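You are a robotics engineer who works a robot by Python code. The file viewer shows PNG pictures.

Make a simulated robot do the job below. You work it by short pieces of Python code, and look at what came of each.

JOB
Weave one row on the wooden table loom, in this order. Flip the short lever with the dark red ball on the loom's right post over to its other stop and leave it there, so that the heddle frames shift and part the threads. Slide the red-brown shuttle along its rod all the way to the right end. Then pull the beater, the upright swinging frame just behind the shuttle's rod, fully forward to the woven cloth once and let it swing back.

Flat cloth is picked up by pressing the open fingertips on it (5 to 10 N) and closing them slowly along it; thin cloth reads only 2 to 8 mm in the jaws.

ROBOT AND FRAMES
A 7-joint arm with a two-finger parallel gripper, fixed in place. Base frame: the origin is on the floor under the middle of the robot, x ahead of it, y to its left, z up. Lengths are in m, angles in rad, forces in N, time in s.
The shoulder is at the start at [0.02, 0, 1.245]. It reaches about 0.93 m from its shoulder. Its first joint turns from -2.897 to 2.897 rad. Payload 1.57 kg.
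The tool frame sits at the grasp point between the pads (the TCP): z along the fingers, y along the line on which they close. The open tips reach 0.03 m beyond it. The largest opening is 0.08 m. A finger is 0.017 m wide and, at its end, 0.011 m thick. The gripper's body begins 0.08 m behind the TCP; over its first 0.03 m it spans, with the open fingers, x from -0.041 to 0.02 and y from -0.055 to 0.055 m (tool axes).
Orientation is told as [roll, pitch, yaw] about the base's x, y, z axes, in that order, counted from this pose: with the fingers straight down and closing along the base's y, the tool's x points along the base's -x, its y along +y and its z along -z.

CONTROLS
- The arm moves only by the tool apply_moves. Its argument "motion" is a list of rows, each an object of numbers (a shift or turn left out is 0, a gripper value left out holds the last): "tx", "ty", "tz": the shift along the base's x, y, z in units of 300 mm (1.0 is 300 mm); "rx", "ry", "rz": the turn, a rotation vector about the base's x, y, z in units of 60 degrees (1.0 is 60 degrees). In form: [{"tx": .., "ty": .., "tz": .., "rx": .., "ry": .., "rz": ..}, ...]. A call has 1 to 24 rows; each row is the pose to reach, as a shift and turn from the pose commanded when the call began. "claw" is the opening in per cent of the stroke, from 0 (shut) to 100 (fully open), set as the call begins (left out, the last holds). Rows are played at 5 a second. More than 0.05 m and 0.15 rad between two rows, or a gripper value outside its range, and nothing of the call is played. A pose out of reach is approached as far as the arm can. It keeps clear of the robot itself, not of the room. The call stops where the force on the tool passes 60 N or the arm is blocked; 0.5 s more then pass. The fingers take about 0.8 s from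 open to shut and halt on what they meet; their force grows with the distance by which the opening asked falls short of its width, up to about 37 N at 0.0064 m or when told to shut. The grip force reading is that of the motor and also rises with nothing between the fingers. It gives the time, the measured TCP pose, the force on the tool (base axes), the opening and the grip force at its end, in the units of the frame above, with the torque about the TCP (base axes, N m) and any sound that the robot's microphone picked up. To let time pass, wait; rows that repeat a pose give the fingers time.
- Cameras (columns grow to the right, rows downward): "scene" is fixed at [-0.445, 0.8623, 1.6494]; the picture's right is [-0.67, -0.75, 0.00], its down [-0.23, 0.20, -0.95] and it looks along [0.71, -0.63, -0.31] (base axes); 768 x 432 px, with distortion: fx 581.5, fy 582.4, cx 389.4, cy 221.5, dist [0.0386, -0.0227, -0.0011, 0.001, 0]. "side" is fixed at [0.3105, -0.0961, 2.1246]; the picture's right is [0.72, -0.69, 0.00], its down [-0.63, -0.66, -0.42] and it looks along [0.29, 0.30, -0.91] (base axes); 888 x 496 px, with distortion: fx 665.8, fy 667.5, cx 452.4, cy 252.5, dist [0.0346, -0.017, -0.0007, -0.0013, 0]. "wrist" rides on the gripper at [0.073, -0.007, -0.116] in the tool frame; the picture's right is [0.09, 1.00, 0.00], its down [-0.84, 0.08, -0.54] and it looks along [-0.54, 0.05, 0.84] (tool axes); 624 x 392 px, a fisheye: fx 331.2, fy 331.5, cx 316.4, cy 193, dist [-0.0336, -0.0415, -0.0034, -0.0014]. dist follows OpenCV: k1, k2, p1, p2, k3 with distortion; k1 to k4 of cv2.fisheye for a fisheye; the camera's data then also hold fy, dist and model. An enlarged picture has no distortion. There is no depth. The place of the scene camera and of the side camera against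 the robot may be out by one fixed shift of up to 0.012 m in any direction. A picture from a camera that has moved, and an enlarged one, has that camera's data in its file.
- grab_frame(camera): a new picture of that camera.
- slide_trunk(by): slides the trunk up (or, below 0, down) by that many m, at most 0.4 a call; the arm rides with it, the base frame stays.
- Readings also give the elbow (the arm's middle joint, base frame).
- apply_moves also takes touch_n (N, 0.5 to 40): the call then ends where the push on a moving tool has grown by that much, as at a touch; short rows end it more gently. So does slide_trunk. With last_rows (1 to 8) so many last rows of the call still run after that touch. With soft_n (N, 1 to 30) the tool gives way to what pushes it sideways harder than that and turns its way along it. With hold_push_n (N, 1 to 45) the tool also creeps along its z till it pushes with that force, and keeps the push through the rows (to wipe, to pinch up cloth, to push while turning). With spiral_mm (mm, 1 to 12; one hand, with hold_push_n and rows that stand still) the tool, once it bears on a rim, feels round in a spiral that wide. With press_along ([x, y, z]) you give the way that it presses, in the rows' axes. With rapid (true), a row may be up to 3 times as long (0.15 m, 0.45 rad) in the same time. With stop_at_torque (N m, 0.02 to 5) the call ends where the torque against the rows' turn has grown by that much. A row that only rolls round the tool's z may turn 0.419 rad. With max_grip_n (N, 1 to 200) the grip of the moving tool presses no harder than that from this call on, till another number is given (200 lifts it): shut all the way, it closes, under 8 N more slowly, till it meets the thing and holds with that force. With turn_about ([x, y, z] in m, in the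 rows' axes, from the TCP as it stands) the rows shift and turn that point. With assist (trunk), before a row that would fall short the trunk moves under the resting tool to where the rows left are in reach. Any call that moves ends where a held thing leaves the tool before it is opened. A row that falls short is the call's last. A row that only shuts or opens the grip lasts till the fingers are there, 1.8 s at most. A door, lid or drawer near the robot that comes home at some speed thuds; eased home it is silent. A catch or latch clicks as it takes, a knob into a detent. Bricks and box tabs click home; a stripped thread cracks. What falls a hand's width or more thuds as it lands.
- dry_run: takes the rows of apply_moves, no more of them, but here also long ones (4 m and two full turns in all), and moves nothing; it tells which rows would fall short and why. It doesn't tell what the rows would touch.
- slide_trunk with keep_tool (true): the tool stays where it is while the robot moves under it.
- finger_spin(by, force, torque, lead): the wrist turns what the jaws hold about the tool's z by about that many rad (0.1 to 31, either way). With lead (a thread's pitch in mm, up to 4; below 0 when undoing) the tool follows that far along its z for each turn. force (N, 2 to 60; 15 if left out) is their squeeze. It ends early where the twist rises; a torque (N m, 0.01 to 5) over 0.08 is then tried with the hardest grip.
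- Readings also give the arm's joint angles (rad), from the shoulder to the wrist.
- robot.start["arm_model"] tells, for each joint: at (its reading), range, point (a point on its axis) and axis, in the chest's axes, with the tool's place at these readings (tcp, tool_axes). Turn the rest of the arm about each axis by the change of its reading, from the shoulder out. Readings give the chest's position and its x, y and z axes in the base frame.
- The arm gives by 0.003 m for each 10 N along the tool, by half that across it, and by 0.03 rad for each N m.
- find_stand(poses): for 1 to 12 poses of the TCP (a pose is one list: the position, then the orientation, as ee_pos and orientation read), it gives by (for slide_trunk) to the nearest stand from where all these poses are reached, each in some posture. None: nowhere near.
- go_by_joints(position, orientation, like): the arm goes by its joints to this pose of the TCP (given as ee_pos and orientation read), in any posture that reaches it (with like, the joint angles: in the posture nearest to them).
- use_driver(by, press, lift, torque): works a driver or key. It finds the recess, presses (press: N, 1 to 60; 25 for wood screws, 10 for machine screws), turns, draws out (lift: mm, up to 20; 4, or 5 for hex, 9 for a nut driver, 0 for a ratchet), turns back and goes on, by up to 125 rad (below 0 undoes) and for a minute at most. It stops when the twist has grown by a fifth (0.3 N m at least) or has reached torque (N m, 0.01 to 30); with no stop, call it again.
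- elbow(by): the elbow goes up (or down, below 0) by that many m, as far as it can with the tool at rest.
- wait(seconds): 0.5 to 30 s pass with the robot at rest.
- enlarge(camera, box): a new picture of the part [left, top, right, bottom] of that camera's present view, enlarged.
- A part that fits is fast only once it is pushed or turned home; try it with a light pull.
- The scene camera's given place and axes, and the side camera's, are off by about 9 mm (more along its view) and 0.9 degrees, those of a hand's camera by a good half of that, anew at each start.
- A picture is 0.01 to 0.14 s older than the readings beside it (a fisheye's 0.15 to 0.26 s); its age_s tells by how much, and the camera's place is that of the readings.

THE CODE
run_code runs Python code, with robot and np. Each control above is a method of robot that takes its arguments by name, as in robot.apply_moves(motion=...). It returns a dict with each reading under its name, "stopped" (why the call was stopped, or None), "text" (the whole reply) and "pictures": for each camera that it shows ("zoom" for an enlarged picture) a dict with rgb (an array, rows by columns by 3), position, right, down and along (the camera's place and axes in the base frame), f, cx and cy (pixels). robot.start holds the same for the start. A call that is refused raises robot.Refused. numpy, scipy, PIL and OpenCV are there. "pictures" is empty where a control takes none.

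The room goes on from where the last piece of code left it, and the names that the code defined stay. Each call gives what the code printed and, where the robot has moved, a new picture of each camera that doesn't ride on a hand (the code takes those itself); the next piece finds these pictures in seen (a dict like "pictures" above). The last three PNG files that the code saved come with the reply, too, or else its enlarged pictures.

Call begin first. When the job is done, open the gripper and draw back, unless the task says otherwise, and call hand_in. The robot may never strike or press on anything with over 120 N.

Request:
begin()

```text
The code runs in /workdir/runs/start0.
clock: 0.0
ee_pos: [0.3037, -0.1364, 1.4989]
orientation: [0.001, 0.001, 0.001]
wrist_force: [0.3, -0.1, 0.7]
moment: [-0.01, -0.03, -0.02]
grip_width: 0.0802
finger_force: 0.1
joint angles: [0.241, -0.113, -0.18, 1.431, -0.021, 1.822, -0.426]
elbow: [0.0116, -0.0047, 1.6058]
trunk travel left (down, up): [-0.425, 0.055]
chest position: [-0.0004, 0.0011, 1.2454]
chest axes: [[1.0, 0.0, 0.0], [0.0, 1.0, 0.0], [0.0, 0.0, 1.0]]
at 0 s; pictures: scene, side
```

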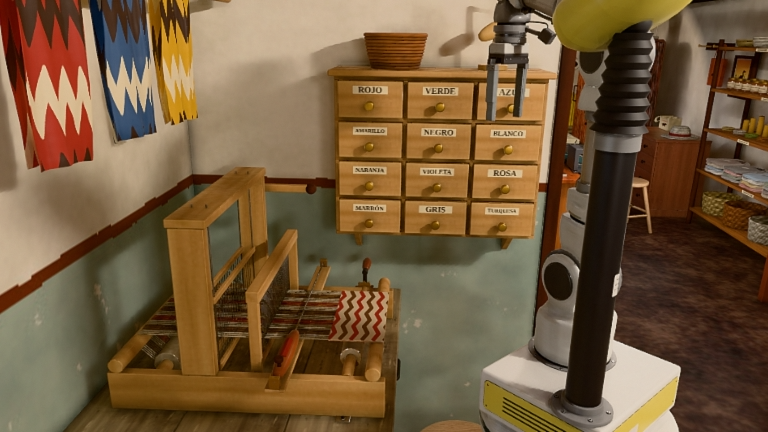

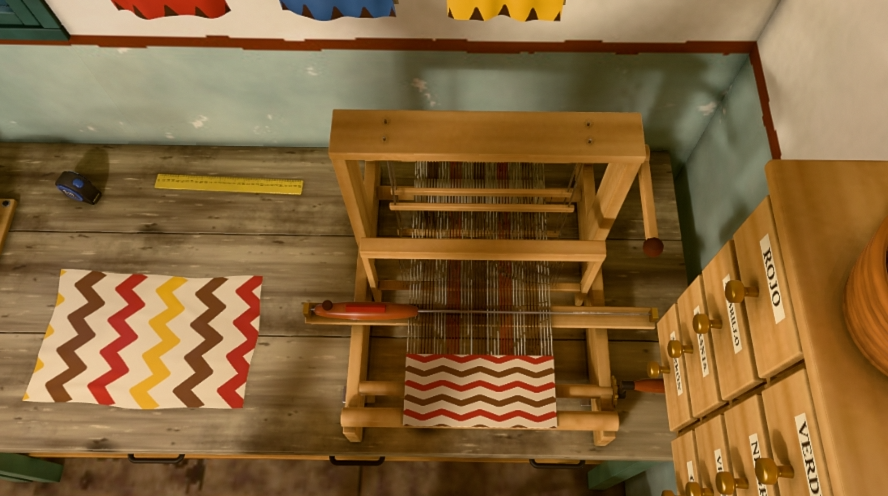

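```python
import json
from PIL import Image
print(robot.start.keys())
print(robot.start["arm_model"])
for k,v in robot.start["pictures"].items():
    print(k,{a:b for a,b in v.items() if a!='rgb'})
r=robot.enlarge(camera="side",box=[560,90,760,290]); z1=r['pictures']['zoom']; print({a:b for a,b in z1.items() if a!='rgb'}, z1['rgb'].shape)
r=robot.enlarge(camera="side",box=[280,230,480,400]); z2=r['pictures']['zoom']
r=robot.enlarge(camera="scene",box=[130,140,410,420]); z3=r['pictures']['zoom']
```

```text
dict_keys(['stopped', 'text', 'clock', 'ee_pos', 'orientation', 'wrist_force', 'moment', 'grip_width', 'finger_force', 'joint angles', 'elbow', 'trunk travel left (down, up)', 'chest position', 'chest axes', 'pictures', 'arm_model'])
{'at': [0.24068, -0.11292, -0.17925, 1.43047, -0.02112, 1.82143, -0.42516], 'range': [[-2.86234, 2.86234], [-1.46608, 2.05949], [-2.56563, 2.56563], [0.03491, 2.56563], [-2.86234, 2.86234], [-2.00713, 2.00713], [-3.00197, 3.00197]], 'point': [[0.02, 0.0, -0.14], [0.02, 0.0, 0.0], [0.0082, 0.0029, 0.1073], [0.0116, -0.0042, 0.3615], [0.0996, -0.0447, 0.4217], [0.3037, -0.1369, 0.4792], [0.3038, -0.1369, 0.4092]], 'axis': [[0.0, 0.0, -1.0], [0.2383, 0.9712, 0.0], [-0.1094, 0.0269, 0.9936], [0.4066, 0.9134, 0.0201], [0.8828, -0.3985, 0.2487], [0.4115, 0.9114, -0.0004], [0.0005, -0.0007, -1.0]], 'slides': [False, False, False, False, False, False, False], 'tcp': [0.3038, -0.137, 0.2542], 'tool_axes': [[-1.0, -0.001, -0.0005], [-0.001, 1.0, -0.0007], [0.0005, -0.0007, -1.0]]}
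scene {'position': array([-0.445 ,  0.8623,  1.6494]), 'right': array([-0.6666, -0.7454,  0.    ]), 'down': array([-0.2279,  0.2038, -0.9521]), 'along': array([ 0.7097, -0.6347, -0.3057]), 'f': 581.5, 'cx': 389.4, 'cy': 221.5, 'fy': 582.4, 'dist': array([ 0.0386, -0.0227, -0.0011,  0.001 ,  0.    ]), 'model': 'radial', 'age_s': 0.041}
wrist {'position': array([ 0.2309, -0.1439,  1.6132]), 'right': array([-0.0924,  0.9958, -0.0015]), 'down': array([0.8366, 0.0785, 0.5423]), 'along': array([ 0.5401,  0.0488, -0.8401]), 'f': 331.2, 'cx': 316.4, 'cy': 193.0, 'fy': 331.5, 'dist': array([-0.0336, -0.0415, -0.0034, -0.0014]), 'model': 'fisheye', 'age_s': 0.183}
side {'position': array([ 0.3105, -0.0961,  2.1246]), 'right': array([ 0.7232, -0.6907,  0.    ]), 'down': array([-0.6279, -0.6574, -0.4165]), 'along': array([ 0.2877,  0.3012, -0.9091]), 'f': 665.8, 'cx': 452.4, 'cy': 252.5, 'fy': 667.5, 'dist': array([ 0.0346, -0.017 , -0.0007, -0.0013,  0.    ]), 'model': 'radial', 'age_s': 0.047}
{'position': array([ 0.3105, -0.0961,  2.1246]), 'right': array([ 0.7232, -0.6907,  0.    ]), 'down': array([-0.6279, -0.6574, -0.4165]), 'along': array([ 0.2877,  0.3012, -0.9091]), 'f': 1666.9, 'cx': -73.7, 'cy': 404.5, 'age_s': 0.047} (498, 888, 3)
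at 0 s; pictures: 002_zoom.png, 003_zoom.png, 004_zoom.png
```

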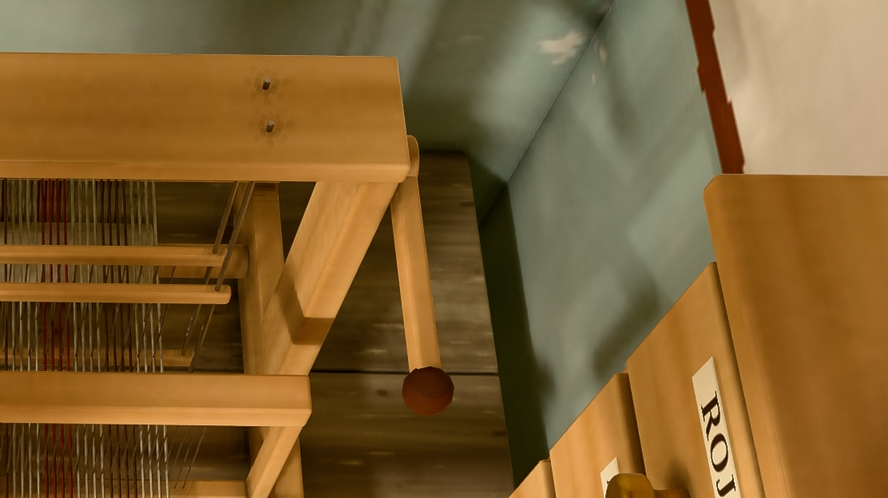

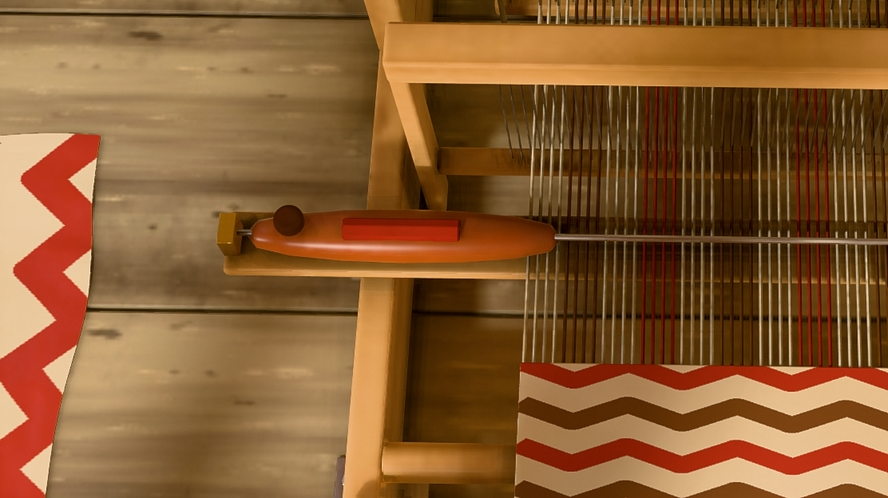

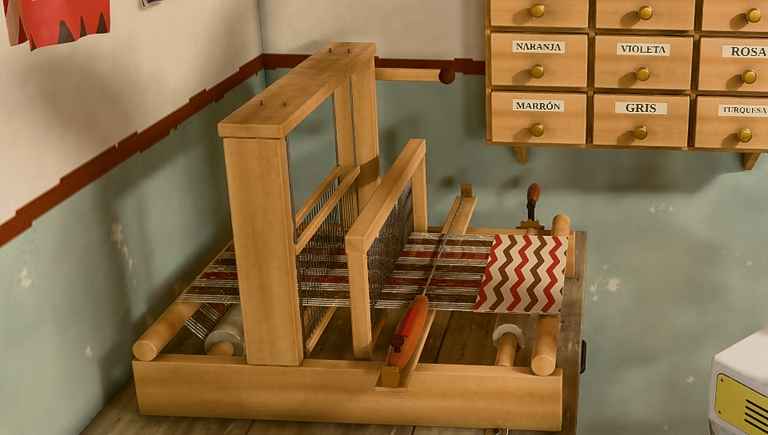

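```python
import cv2
from scipy.spatial.transform import Rotation as Rot
def ray(c,u,v):
    fx=c['f']; fy=c.get('fy',fx)
    K=np.array([[fx,0,c['cx']],[0,fy,c['cy']],[0,0,1.]])
    m=c.get('model')
    pt=np.array([[[u,v]]],float)
    if m=='fisheye': x,y=cv2.fisheye.undistortPoints(pt,K,np.array(c['dist'],float).reshape(4,1))[0,0]
    elif m=='radial': x,y=cv2.undistortPoints(pt,K,np.array(c['dist'],float))[0,0]
    else: x,y=(u-c['cx'])/fx,(v-c['cy'])/fy
    d=np.array(c['right'])*x+np.array(c['down'])*y+np.array(c['along'])
    return np.array(c['position'],float),d/np.linalg.norm(d)
def proj(c,P):
    P=np.atleast_2d(P)-np.array(c['position'])
    Q=np.stack([P@c['right'],P@c['down'],P@c['along']],1)
    fx=c['f']; fy=c.get('fy',fx)
    K=np.array([[fx,0,c['cx']],[0,fy,c['cy']],[0,0,1.]])
    m=c.get('model')
    if m=='fisheye': return cv2.fisheye.projectPoints(Q.reshape(-1,1,3),np.zeros(3),np.zeros(3),K,np.array(c['dist'],float))[0].reshape(-1,2)
    return cv2.projectPoints(Q.reshape(-1,1,3),np.zeros(3),np.zeros(3),K,np.array(c['dist'],float) if m=='radial' else np.zeros(5))[0].reshape(-1,2)
def tri(*obs):
    A=np.zeros((3,3));b=np.zeros(3);rs=[]
    for c,u,v in obs:
        o,d=ray(c,u,v);M=np.eye(3)-np.outer(d,d);A+=M;b+=M@o;rs.append((o,M))
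    P=np.linalg.solve(A,b)
    return P,[round(float(np.linalg.norm(M@(P-o))),4) for o,M in rs]
def onz(c,u,v,z):
    o,d=ray(c,u,v);return o+d*(z-o[2])/d[2]
np.set_printoptions(precision=4,suppress=True)
SC=robot.start['pictures']['scene'];SD=robot.start['pictures']['side']
z4=robot.enlarge(camera="scene",box=[215,150,345,223])['pictures']['zoom']
z5=robot.enlarge(camera="scene",box=[225,310,385,400])['pictures']['zoom']
z6=robot.enlarge(camera="scene",box=[240,220,420,320])['pictures']['zoom']
print('ball',tri((z1,428,390),(z3,447,75)))
print('knob',tri((z2,288,219),(z3,397,341)))
```

```text
ball (array([0.8103, 0.007 , 1.2545]), [0.0108, 0.0108])
knob (array([0.436 , 0.3492, 1.0432]), [0.0113, 0.0113])
at 0 s; pictures: 005_zoom.png, 006_zoom.png, 007_zoom.png
```

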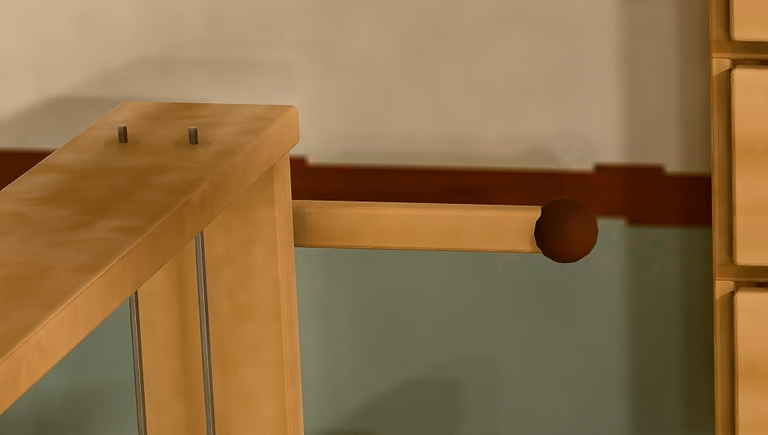

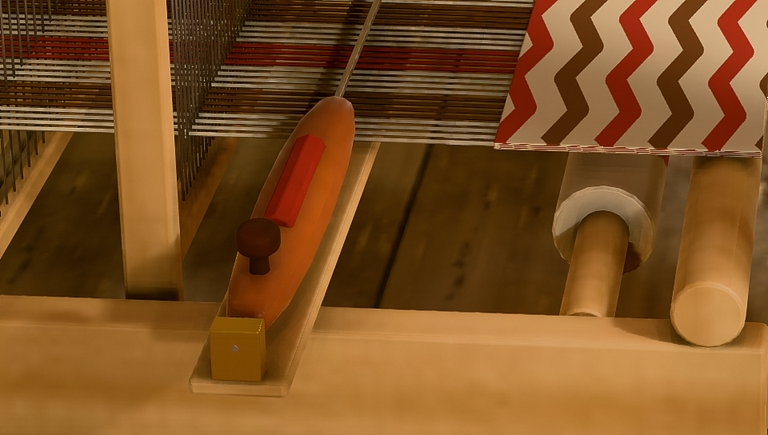

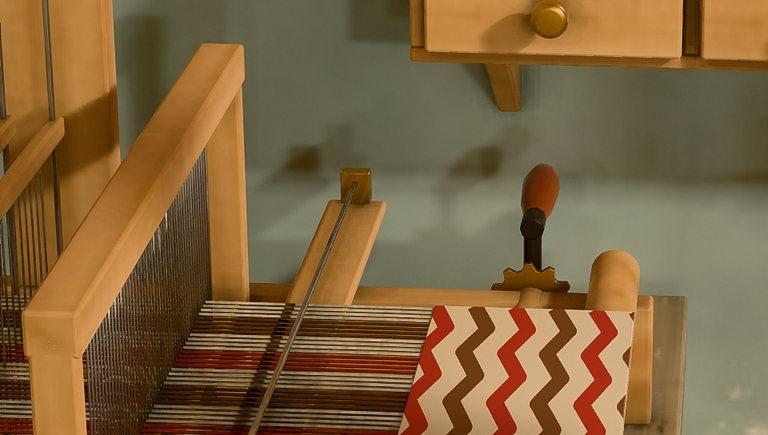

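```python
pts={}
pts['ball']=tri((z1,428,390),(z4,566,230))
pts['knob']=tri((z2,288,219),(z5,259,236))
pts['lblock']=tri((z2,227,225),(z5,237,320))
pts['rblock']=tri((SD,655,314),(z6,356,170))
pts['beaterTL_front']=tri((z2,384,62),(z6,76,316))
pts['beaterTR_front']=tri((z1,311,409),(z6,244,46))
pts['topR_front']=tri((z1,409,165),(z4,298,107))
pts['topR_back']=tri((z1,398,57),(z4,122,102))
pts['clothL']=tri((z2,521,363),(z5,495,146))
pts['clothR']=tri((SD,553,355),(z6,434,306))
pts['pin1']=tri((z1,267,82),(z4,122,127))
pts['pin2']=tri((z1,271,123),(z4,193,128))
for k,v in pts.items(): print(k,v)
w=robot.grab_frame(camera='wrist')['pictures']['wrist']
Image.fromarray(w['rgb']).save('w.png')
```

```text
ball (array([0.8109, 0.0071, 1.2534]), [0.0108, 0.0108])
knob (array([0.4359, 0.3488, 1.0442]), [0.0113, 0.0113])
lblock (array([0.4088, 0.3766, 1.0299]), [0.0112, 0.0112])
rblock (array([ 0.8417, -0.0506,  1.0282]), [0.0137, 0.0137])
beaterTL_front (array([0.5196, 0.3401, 1.1517]), [0.0107, 0.0107])
beaterTR_front (array([0.8028, 0.0614, 1.152 ]), [0.0105, 0.0105])
topR_front (array([0.882 , 0.0995, 1.3111]), [0.0102, 0.0102])
topR_back (array([0.938 , 0.1542, 1.3109]), [0.0119, 0.0119])
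clothL (array([0.4821, 0.1981, 1.0101]), [0.0115, 0.0115])
clothR (array([0.6631, 0.0222, 1.0119]), [0.0118, 0.0118])
pin1 (array([0.8623, 0.1935, 1.3186]), [0.0117, 0.0117])
pin2 (array([0.8417, 0.1721, 1.3189]), [0.011, 0.011])
at 0 s; pictures: w.png
```

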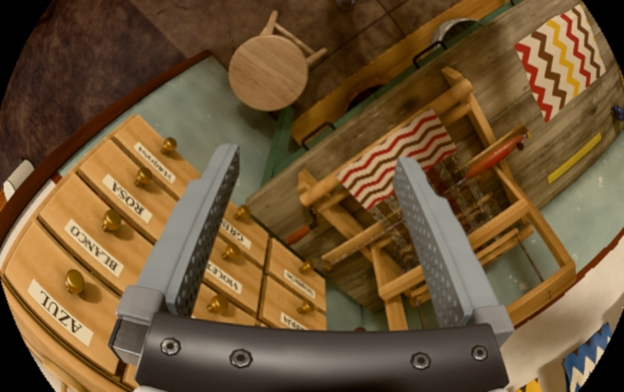

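```python
th=np.radians(45.4)
A=np.array([np.cos(th),np.sin(th),0]);Rr=np.array([np.sin(th),-np.cos(th),0]);Z=np.array([0,0,1.])
def L(P): P=np.array(P);return np.array([P@Rr,P@A,P[2]])
def B(r,a,z): return Rr*r+A*a+Z*z
for k,v in pts.items(): print(k,L(v[0]))
print('cab top corner',L(tri((SD,768,165),(SC,328,70))[0]))
print('knob rojo',L(tri((SD,735,291),(SC,369,106))[0]))
print('knob amarillo',L(tri((SD,701,323),(SC,369,147))[0]))
print('knob naranja',L(tri((SD,675,348),(SC,369,186))[0]))
print('knob marron',L(tri((SD,654,370),(SC,369,223))[0]))
print('knob verde',L(tri((SD,767,471),(SC,440,107))[0]))
R0=np.diag([-1.,1,-1])
def Rm(o): return Rot.from_euler('xyz',o).as_matrix()@R0
def ori(R): return Rot.from_matrix(R@R0).as_euler('xyz')
last=robot.start
def show(r):
    print('t',r['clock'],'L',L(r['ee_pos']),'ori',r['orientation'],'F(L)',L(r['wrist_force']),'M',L(r['moment']),'grip',r['grip_width'],r['finger_force'],'stopped',r['stopped'])
    for l in r['text'].split('\n'):
        if any(s in l.lower() for s in ['sound','click','thud','short','hear','microphone']): print('  >>',l)
def rows_to(P,R,step=0.04,astep=0.12,P0=None,Ra=None):
    P0=np.array(last['ee_pos']) if P0 is None else P0
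    Ra=Rm(last['orientation']) if Ra is None else Ra
    d=np.array(P)-P0; rv=Rot.from_matrix(R@Ra.T).as_rotvec()
    n=max(1,int(np.ceil(max(np.linalg.norm(d)/step,np.linalg.norm(rv)/astep))))
    return [row(d*i/n,rv*i/n) for i in range(1,n+1)]
def row(d,rv=(0,0,0)):
    d=np.array(d)/0.3;rv=np.array(rv)/np.radians(60)
    return dict(tx=float(d[0]),ty=float(d[1]),tz=float(d[2]),rx=float(rv[0]),ry=float(rv[1]),rz=float(rv[2]))
def mv(rows,**k):
    global last
    last=robot.apply_moves(motion=rows,**k);show(last);return last
def goto(P,R,step=0.04,astep=0.12,**k):
    while True:
        rows=rows_to(P,R,step,astep)
        if len(rows)<=24: return mv(rows,**k)
        r=mv(rows[:24],**k)
        if r['stopped']: return r
def TR(pitch=0,yaw=0,roll=0):
    # pitch>0: fingers lean to point away (+A); roll>0: fingers lean to point right
    return Rot.from_rotvec(Z*np.radians(yaw)).as_matrix()@Rot.from_rotvec(-A*np.radians(roll)).as_matrix()@Rot.from_rotvec(Rr*np.radians(pitch)).as_matrix()@Rm([0,0,th])
print(L(TR(30)[:,2]),L(TR(0,0,20)[:,2]))
W={}
def snap(n,scale=2):
    robot.wait(seconds=0.5)
    w=robot.grab_frame(camera='wrist')['pictures']['wrist'];W[n]=w
    Image.fromarray(w['rgb']).resize((624*scale,392*scale),Image.BICUBIC).save(f'w_{n}.png');return w
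print(robot.dry_run(motion=rows_to(B(0.33,0.40,1.45),TR(0)))['text'])
```

```text
ball [0.5724 0.5744 1.2534]
knob [0.0655 0.5545 1.0442]
lblock [0.0266 0.5552 1.0299]
rblock [0.6348 0.555  1.0282]
beaterTL_front [0.1312 0.607  1.1517]
beaterTR_front [0.5285 0.6074 1.152 ]
topR_front [0.5581 0.6901 1.3111]
topR_back [0.5596 0.7684 1.3109]
clothL [0.2042 0.4796 1.0101]
clothR [0.4566 0.4814 1.0119]
pin1 [0.4781 0.7432 1.3186]
pin2 [0.4785 0.7135 1.3189]
cab top corner [0.5977 0.5225 1.5568]
knob rojo [0.5814 0.4188 1.4716]
knob amarillo [0.5815 0.4194 1.3664]
knob naranja [0.5825 0.4201 1.2615]
knob marron [0.5829 0.4194 1.1574]
knob verde [0.5816 0.2381 1.4719]
[ 0.     0.5   -0.866] [ 0.342   0.     -0.9397]
every row is in reach
at 0 s; pictures: scene, side
```

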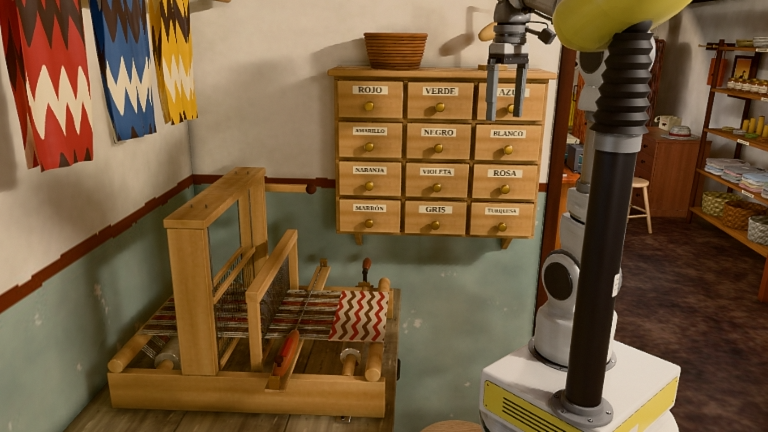

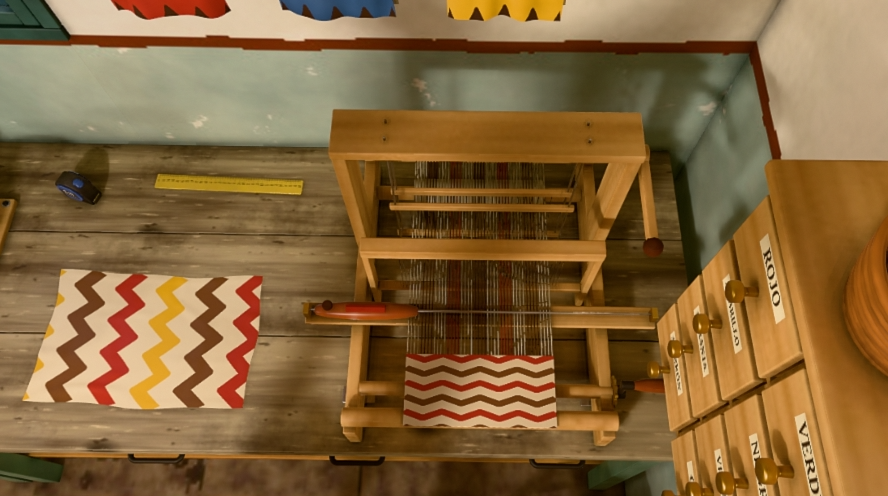

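```python
goto(B(0.33,0.38,1.45),TR(0));snap('a')
print(last['joint angles'],L(last['elbow']))
goto(B(0.40,0.50,1.40),TR(0));snap('b')
print(last['joint angles'],L(last['elbow']))
```

```text
t 1.9 L [0.3322 0.3803 1.4512] ori [-0.005, 0.002, 0.798] F(L) [-0.2136 -0.2106  1.2   ] M [ 0.0282 -0.0143  0.04  ] grip 0.0802 0.1 stopped None
[-0.03, 0.365, 0.08, 0.991, -0.033, 1.785, -0.698] [0.1227 0.1304 1.5662]
t 3.8 L [0.3808 0.4706 1.411 ] ori [-0.001, -0.006, 0.786] F(L) [ 0.0702 -0.0712 -0.5   ] M [-0.0353  0.0073  0.02  ] grip 0.0802 0.0 stopped None
  >> out of reach, approached as far as the arm can: row 4 (row 4: joint 6 at its end (1 is at the shoulder); short by 0.037 m and 0.0 rad)
[-0.103, 0.85, 0.079, 0.271, -0.061, 2.018, -0.658] [0.1995 0.243  1.46  ]
at 4 s; pictures: scene, side, w_a.png, w_b.png
```

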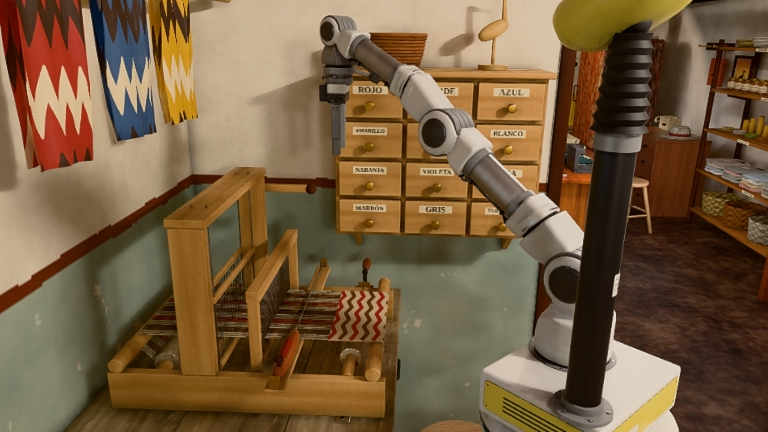

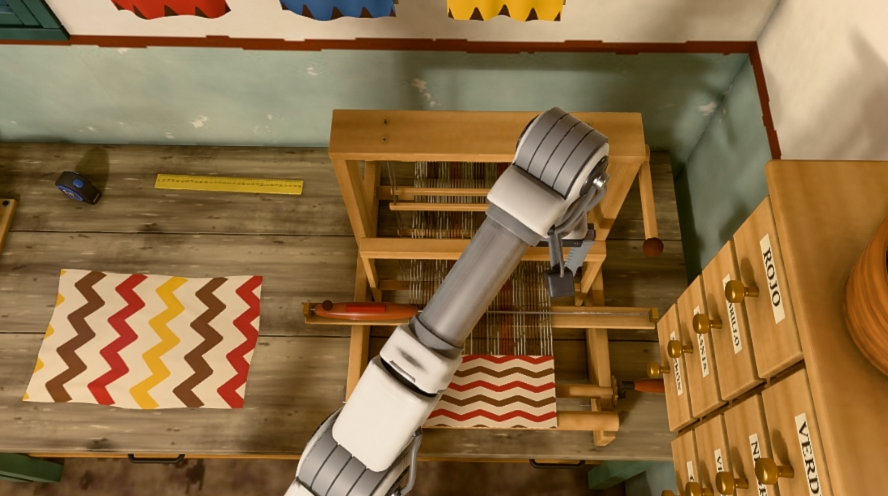

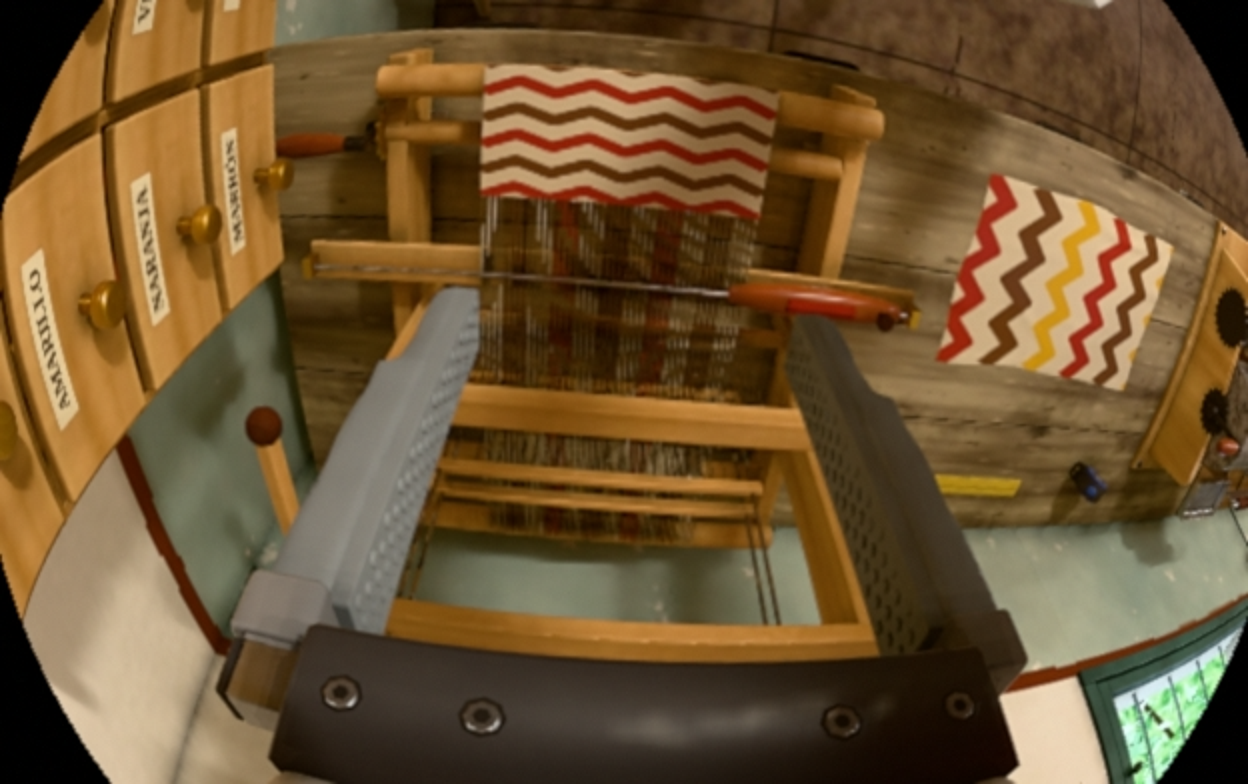

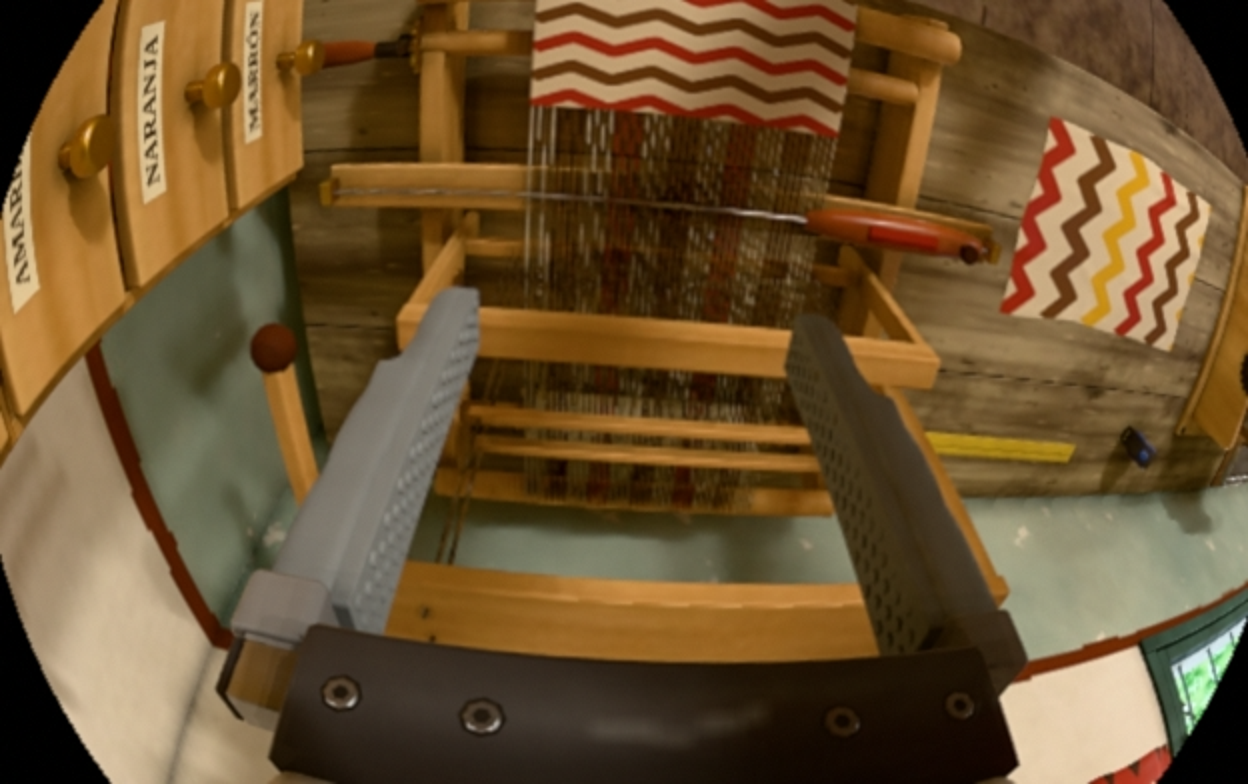

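```python
def wp(n,U,V,s=2): return (W[n],(U+0.5)/s-0.5,(V+0.5)/s-0.5)
for nm,obs,fx in [('ball',[wp('a',263,426),wp('b',273,348)],[(z1,428,390),(z4,566,230)]),
   ('knob',[wp('a',886,321),wp('b',970,254)],[(z2,288,219),(z5,259,236)]),
   ('clothL',[wp('a',758,220),wp('b',837,137)],[(z2,521,363),(z5,495,146)]),
   ('clothR',[wp('a',481,196),wp('b',530,105)],[(SD,553,355),(z6,434,306)]),
   ('marron',[wp('a',281,175),wp('b',310,57)],[(SD,654,370),(SC,369,223)]),
   ('naranja',[wp('a',206,224),wp('b',222,85)],[(SD,675,348),(SC,369,186)])]:
    for s,o in [('w',obs),('w+side',obs+fx[:1]),('w+scene',obs+fx[1:])]:
        P,e=tri(*o);print(nm,s,L(P),e)
zz=robot.enlarge(camera="side",box=[600,120,720,187])['pictures']['zoom']
```

```text
ball w [0.5767 0.5756 1.2373] [0.0005, 0.0005]
ball w+side [0.5742 0.571  1.2416] [0.0009, 0.0021, 0.003]
ball w+scene [0.5699 0.5737 1.2508] [0.0072, 0.0055, 0.0126]
knob w [0.0741 0.5545 1.0281] [0.0006, 0.0006]
knob w+side [0.0597 0.5619 1.0032] [0.0045, 0.0016, 0.0046]
knob w+scene [0.0774 0.5575 1.0363] [0.0067, 0.005, 0.0116]
clothL w [0.2133 0.4793 1.0059] [0.0001, 0.0001]
clothL w+side [0.2029 0.4847 0.9709] [0.006, 0.0011, 0.0058]
clothL w+scene [0.213  0.4837 1.0063] [0.0042, 0.0045, 0.0086]
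clothR w [0.461  0.4798 1.0037] [0.0001, 0.0001]
clothR w+side [0.4623 0.4808 0.9889] [0.0038, 0.0016, 0.0054]
clothR w+scene [0.4596 0.4833 1.0115] [0.0055, 0.0047, 0.0102]
marron w [0.5838 0.421  1.145 ] [0.0005, 0.0005]
marron w+side [0.5921 0.4209 1.1282] [0.0046, 0.0014, 0.0057]
marron w+scene [0.5751 0.4223 1.1614] [0.0057, 0.0022, 0.0079]
naranja w [0.5858 0.4215 1.2454] [0.0005, 0.0005]
naranja w+side [0.59   0.4209 1.2389] [0.0029, 0.0013, 0.004]
naranja w+scene [0.5723 0.4213 1.2647] [0.0063, 0.0015, 0.0077]
at 4 s; pictures: 018_zoom.png
```

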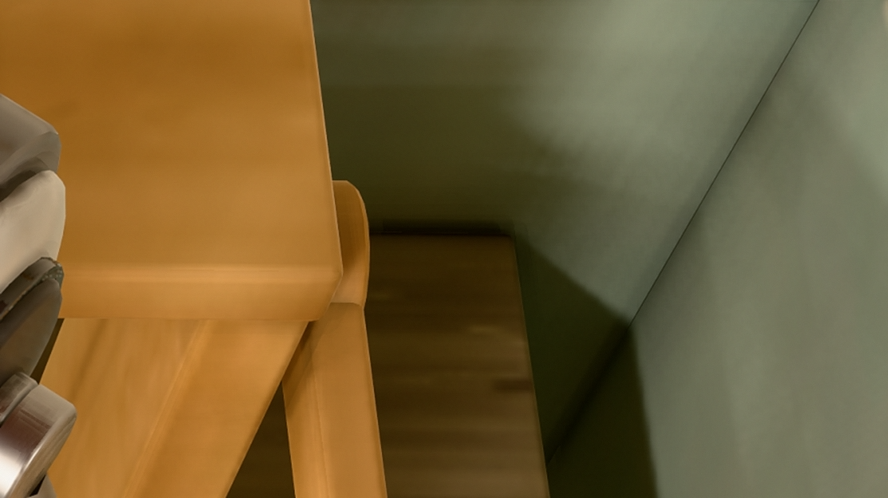

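```python
def onr(c,u,v,r):
    o,d=ray(c,u,v);return o+d*(r-o@Rr)/(d@Rr)
print('hub',L(onr(zz,355,245,0.574)),L(onr(zz,345,182,0.574)),'ball',L(onr(z1,428,390,0.574)))
print('scene lever',L(onr(z4,566,230,0.576)),L(onr(z4,297,224,0.576)),L(onr(z4,297,201,0.576)),L(onr(z4,297,247,0.576)),L(onr(z4,530,229,0.576)))
Rl=TR(55,-45)
for P in [B(0.47,0.48,1.34),B(0.56,0.58,1.28),B(0.56,0.63,1.14)]:
    print(robot.dry_run(motion=rows_to(P,Rl,0.05,0.15))['text'])
goto(B(0.36,0.42,1.40),TR(15,-10))
goto(B(0.47,0.48,1.34),Rl);snap('c')
print(last['joint angles'],L(last['elbow']))
```

```text
hub [0.574  0.7086 1.2731] [0.574  0.7246 1.2718] ball [0.574 0.566 1.246]
scene lever [0.576  0.585  1.2567] [0.576  0.708  1.2579] [0.576  0.7073 1.2687] [0.576  0.7087 1.2471] [0.576  0.6014 1.2569]
every row is in reach
every row is in reach
every row is in reach
t 5.5 L [0.3601 0.4193 1.3997] ori [-0.002, -0.265, 0.616] F(L) [ 0.4925 -0.357   0.3   ] M [-0.0635  0.0217 -0.01  ] grip 0.0802 0.1 stopped None
t 7.6 L [0.4701 0.4793 1.3404] ori [-0.004, -0.96, 0.011] F(L) [-0.5558  1.4181 -0.1   ] M [-0.0213 -0.0069 -0.03  ] grip 0.0802 0.1 stopped None
[-0.129, 0.314, -0.134, 1.682, 0.161, 0.19, -0.131] [0.1058 0.1276 1.5777]
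at 8 s; pictures: scene, side, w_c.png
```

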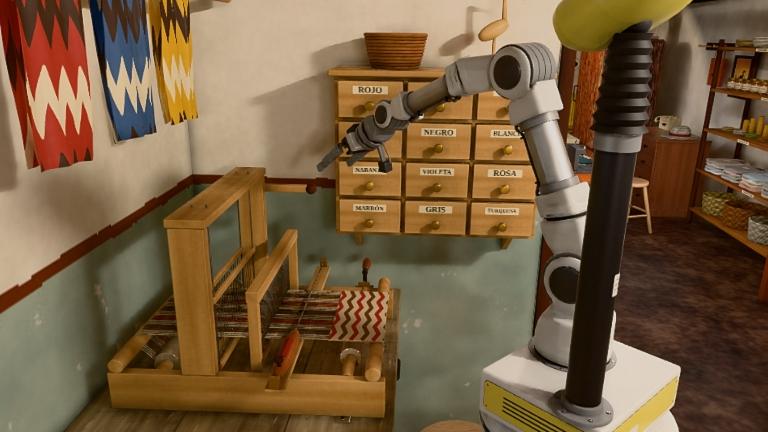

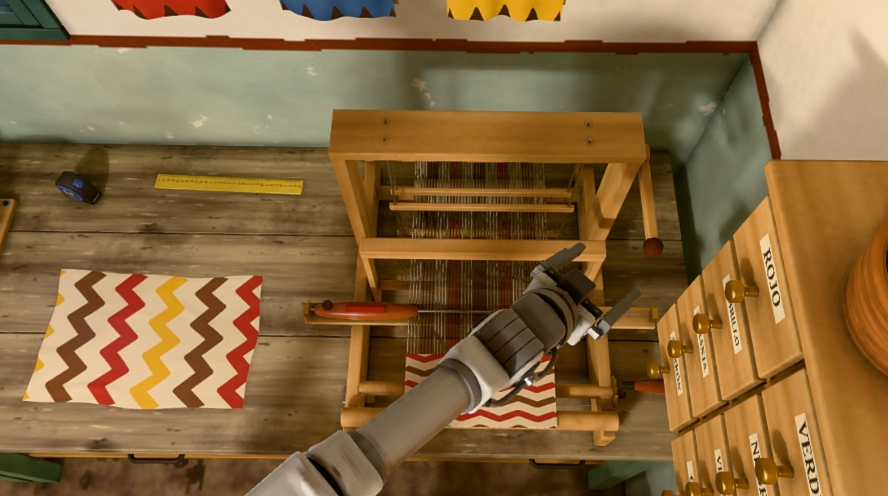

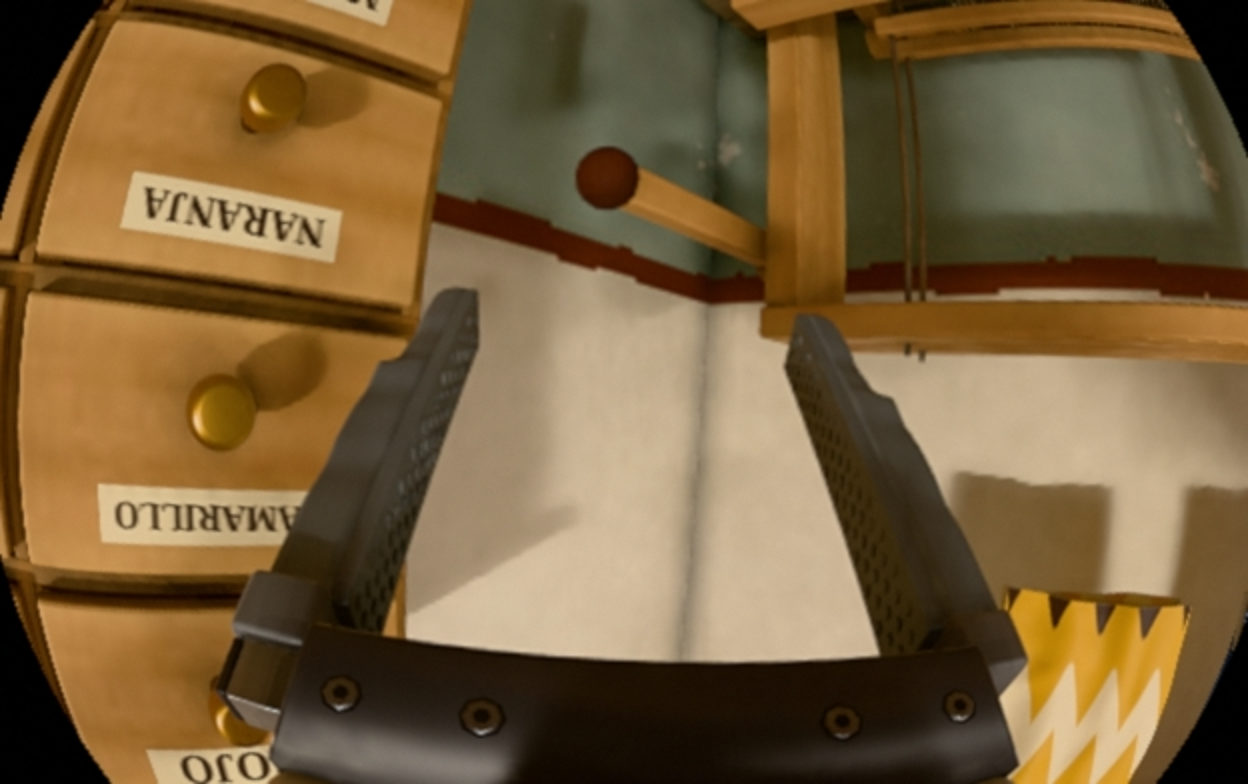

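```python
P,e=tri(wp('a',263,426),wp('b',273,348),wp('c',607,177));print(L(P),e)
P2,e=tri(wp('a',206,224),wp('b',222,85),wp('c',275,93));print('naranja',L(P2),e)
ball=L(P)
print('rod',L(onr(*wp('c',763,248),ball[0])),L(onr(*wp('c',640,191),ball[0])))
print('ball dia',np.linalg.norm(ray(*wp('c',576,177))[1]-ray(*wp('c',638,177))[1])*np.linalg.norm(P-W['c']['position']))
mv([row([0,0,0])]*4,claw=0)
dz=Rl[:,2]
tip=B(ball[0],ball[1]+0.03,ball[2]+0.05)
goto(tip-0.025*dz,Rl,step=0.025);snap('d')
print(last['joint angles'],L(last['elbow']))
```

```text
[0.5708 0.5682 1.2467] [0.0004, 0.0018, 0.0018]
naranja [0.5792 0.4197 1.2547] [0.0015, 0.0012, 0.0006]
rod [0.5708 0.6949 1.247 ] [0.5708 0.5872 1.2473]
ball dia 0.026662442902151057
t 9.7 L [0.4701 0.4793 1.3407] ori [-0.002, -0.959, 0.014] F(L) [-0.7041  0.4292  0.1   ] M [ 0.0211 -0.0214  0.03  ] grip 0.0001 27.1 stopped None
t 11.4 L [0.5552 0.5825 1.3103] ori [-0.003, -0.959, 0.011] F(L) [-0.2818  0.1434 -0.3   ] M [-0.0139  0.0284 -0.01  ] grip 0.0001 26.6 stopped None
[-0.119, 0.726, -0.15, 1.103, 0.166, 0.361, -0.079] [0.1819 0.218  1.4937]
at 12 s; pictures: scene, side, w_d.png
```

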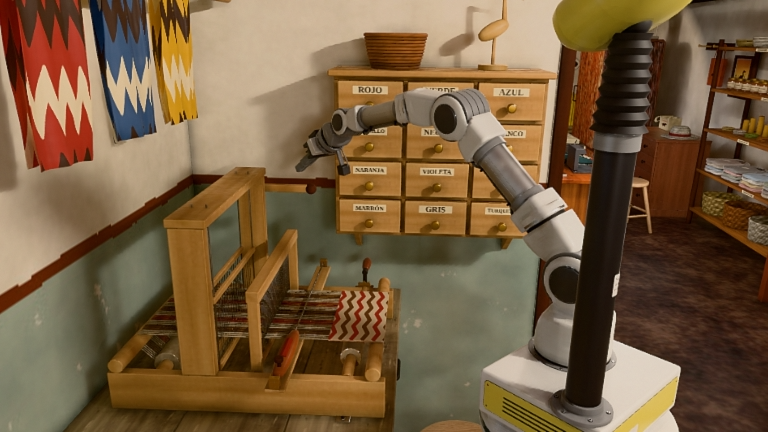

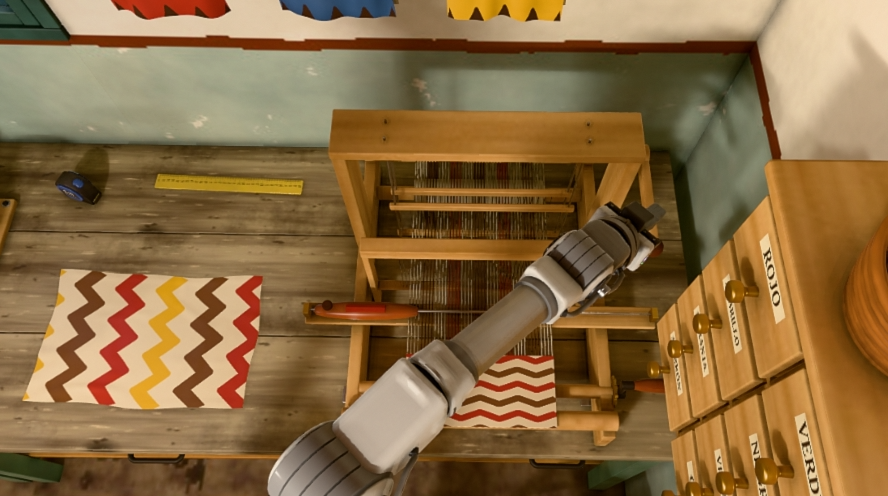

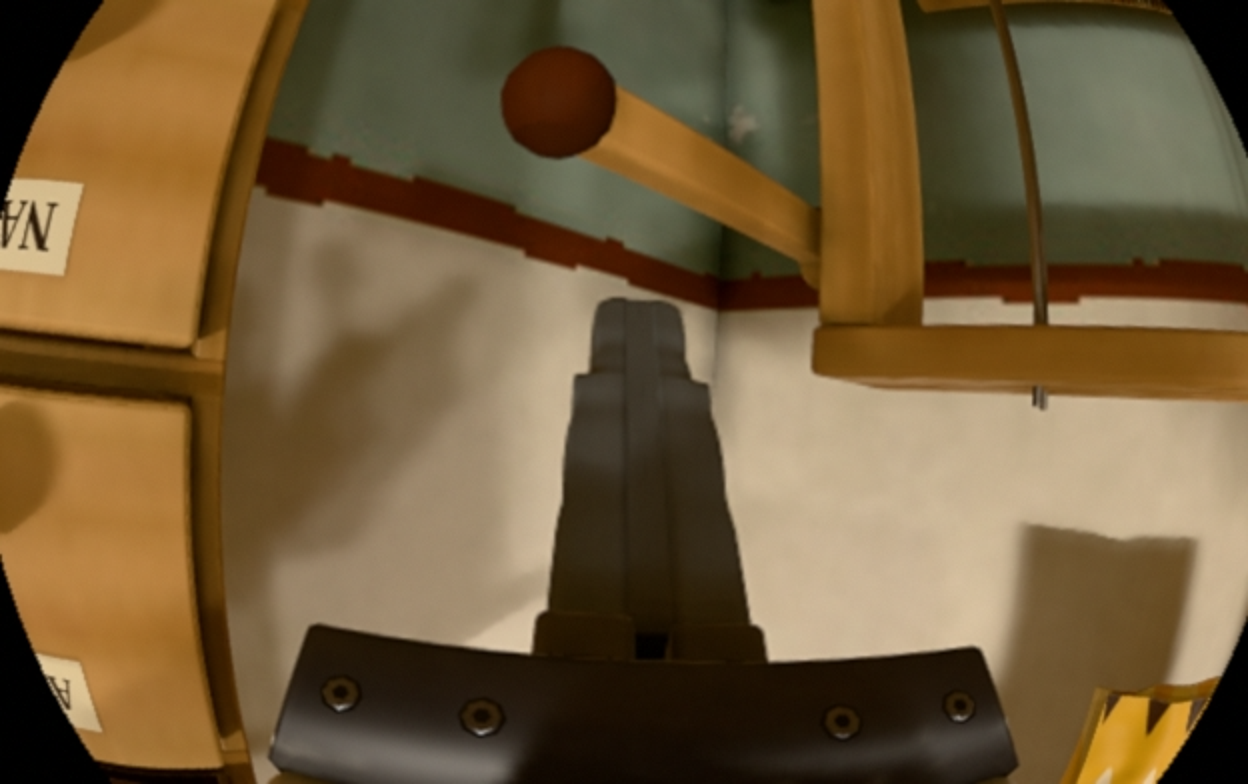

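```python
P,e=tri(wp('a',263,426),wp('b',273,348),wp('c',607,177),wp('d',558,102));print(L(P),e)
Rn=Rm(last['orientation']);p=np.array(last['ee_pos'])
for l in [0.02,0.025,0.03]:
    print(l,proj(W['d'],p+l*Rn[:,2]+0.0085*Rn[:,0])*2+0.5,L(p+l*Rn[:,2]+0.0085*Rn[:,0]))
mv([row(B(0.002,0,-0.005*i)) for i in range(1,11)],touch_n=4)
snap('e')
```

```text
[0.5707 0.5679 1.247 ] [0.0005, 0.0019, 0.0017, 0.0004]
0.02 [[634.2425 306.8023]] [0.5633 0.5906 1.2919]
0.025 [[634.2203 297.4488]] [0.5662 0.5935 1.289 ]
0.03 [[634.1992 288.6302]] [0.5691 0.5964 1.2861]
t 14.3 L [0.5582 0.5836 1.2616] ori [-0.005, -0.961, 0.013] F(L) [ 0.5627 -0.4282  0.1   ] M [-0.0211  0.0214 -0.03  ] grip 0.0001 26.1 stopped None
at 15 s; pictures: scene, side, w_e.png
```

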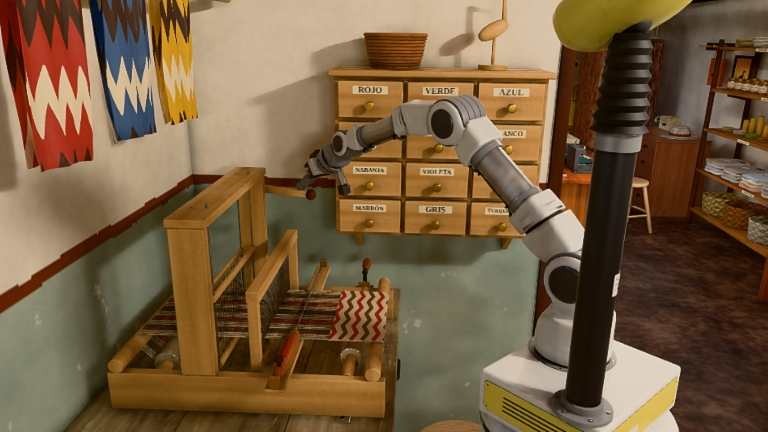

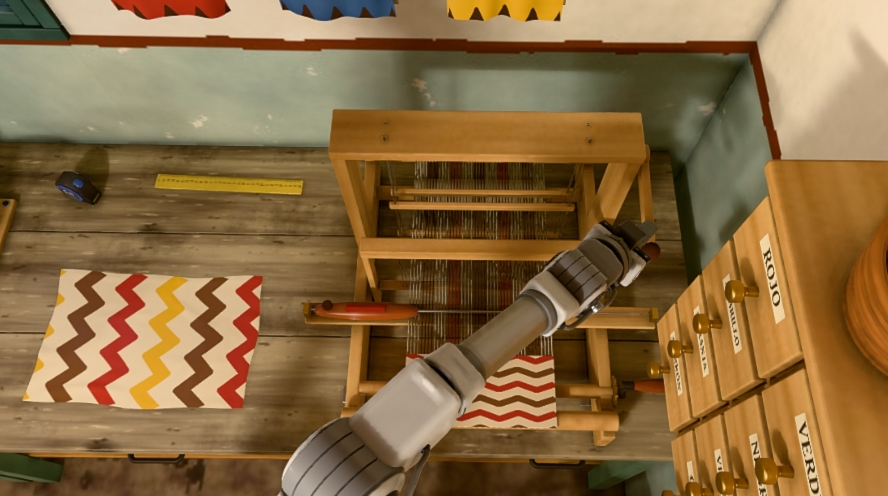

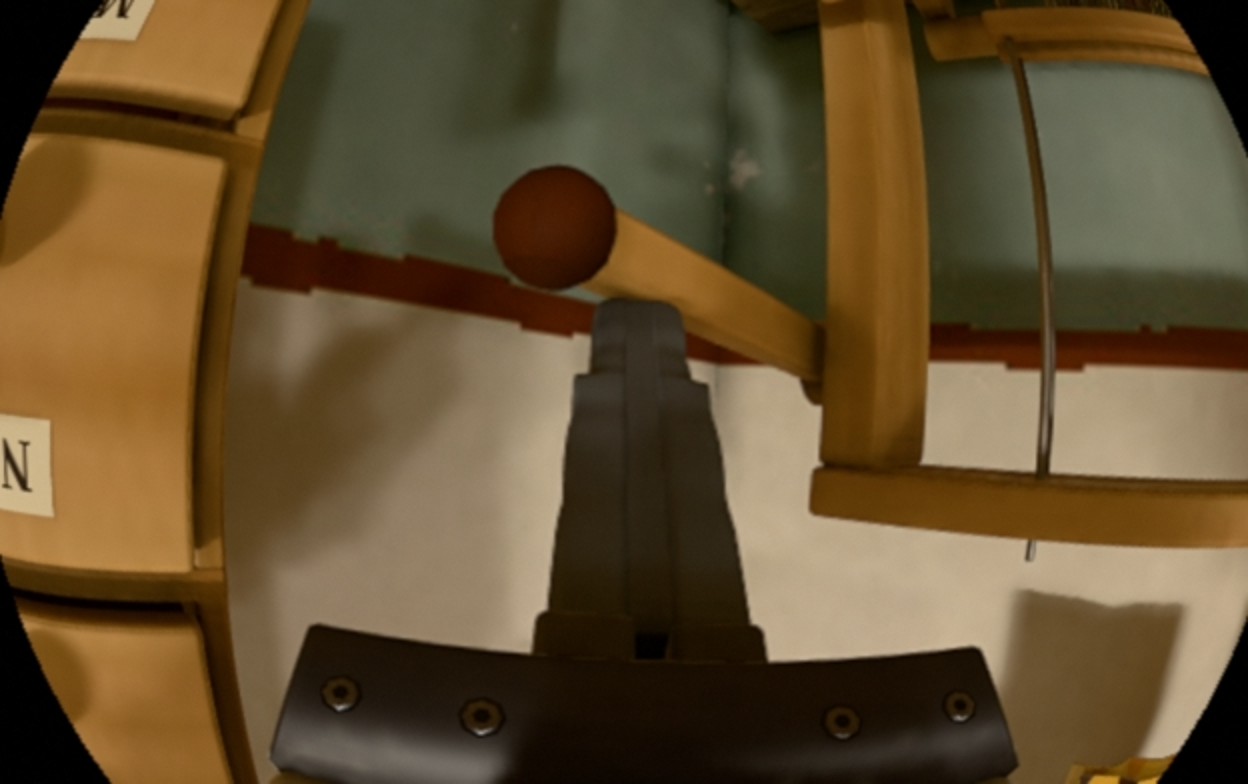

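```python
piv=np.array([0.724,1.247]);rho=0.126
off=0.028*Rl[:,2]+0.0085*Rl[:,0]
def tcp_at(phi,rho=rho,r=0.573):
    f=np.radians(phi)
    return B(r,piv[0]-rho*np.cos(f)-0.009*np.sin(f),piv[1]-rho*np.sin(f)+0.009*np.cos(f))-off
def arc(phis,**k):
    p=np.array(last['ee_pos']);return mv([row(tcp_at(f)-p) for f in phis],**k)
def ballpos(n,U,V):
    q=L(onr(*wp(n,U,V),0.571));return q,np.degrees(np.arctan2(piv[1]-q[2],piv[0]-q[1])),np.hypot(piv[1]-q[2],piv[0]-q[1])
print(ballpos('e',554,227))
print(L(tcp_at(8)))
arc(np.arange(10,31,2),touch_n=5)
snap('f')
zz=robot.enlarge(camera="scene",box=[190,140,400,330])['pictures']['zoom'];Image.fromarray(zz['rgb']).save('z.png')
```

```text
(array([0.571 , 0.5694, 1.2292]), np.float64(6.5794705934816555), np.float64(0.15560173998794546))
[0.5602 0.5852 1.2614]
t 17.4 L [0.5601 0.5956 1.2149] ori [-0.002, -0.961, 0.013] F(L) [ 0.7041 -0.4292  2.1   ] M [ 0.0849 -0.0006 -0.02  ] grip 0.0001 26.5 stopped None
at 18 s; pictures: scene, side, w_f.png, z.png
```

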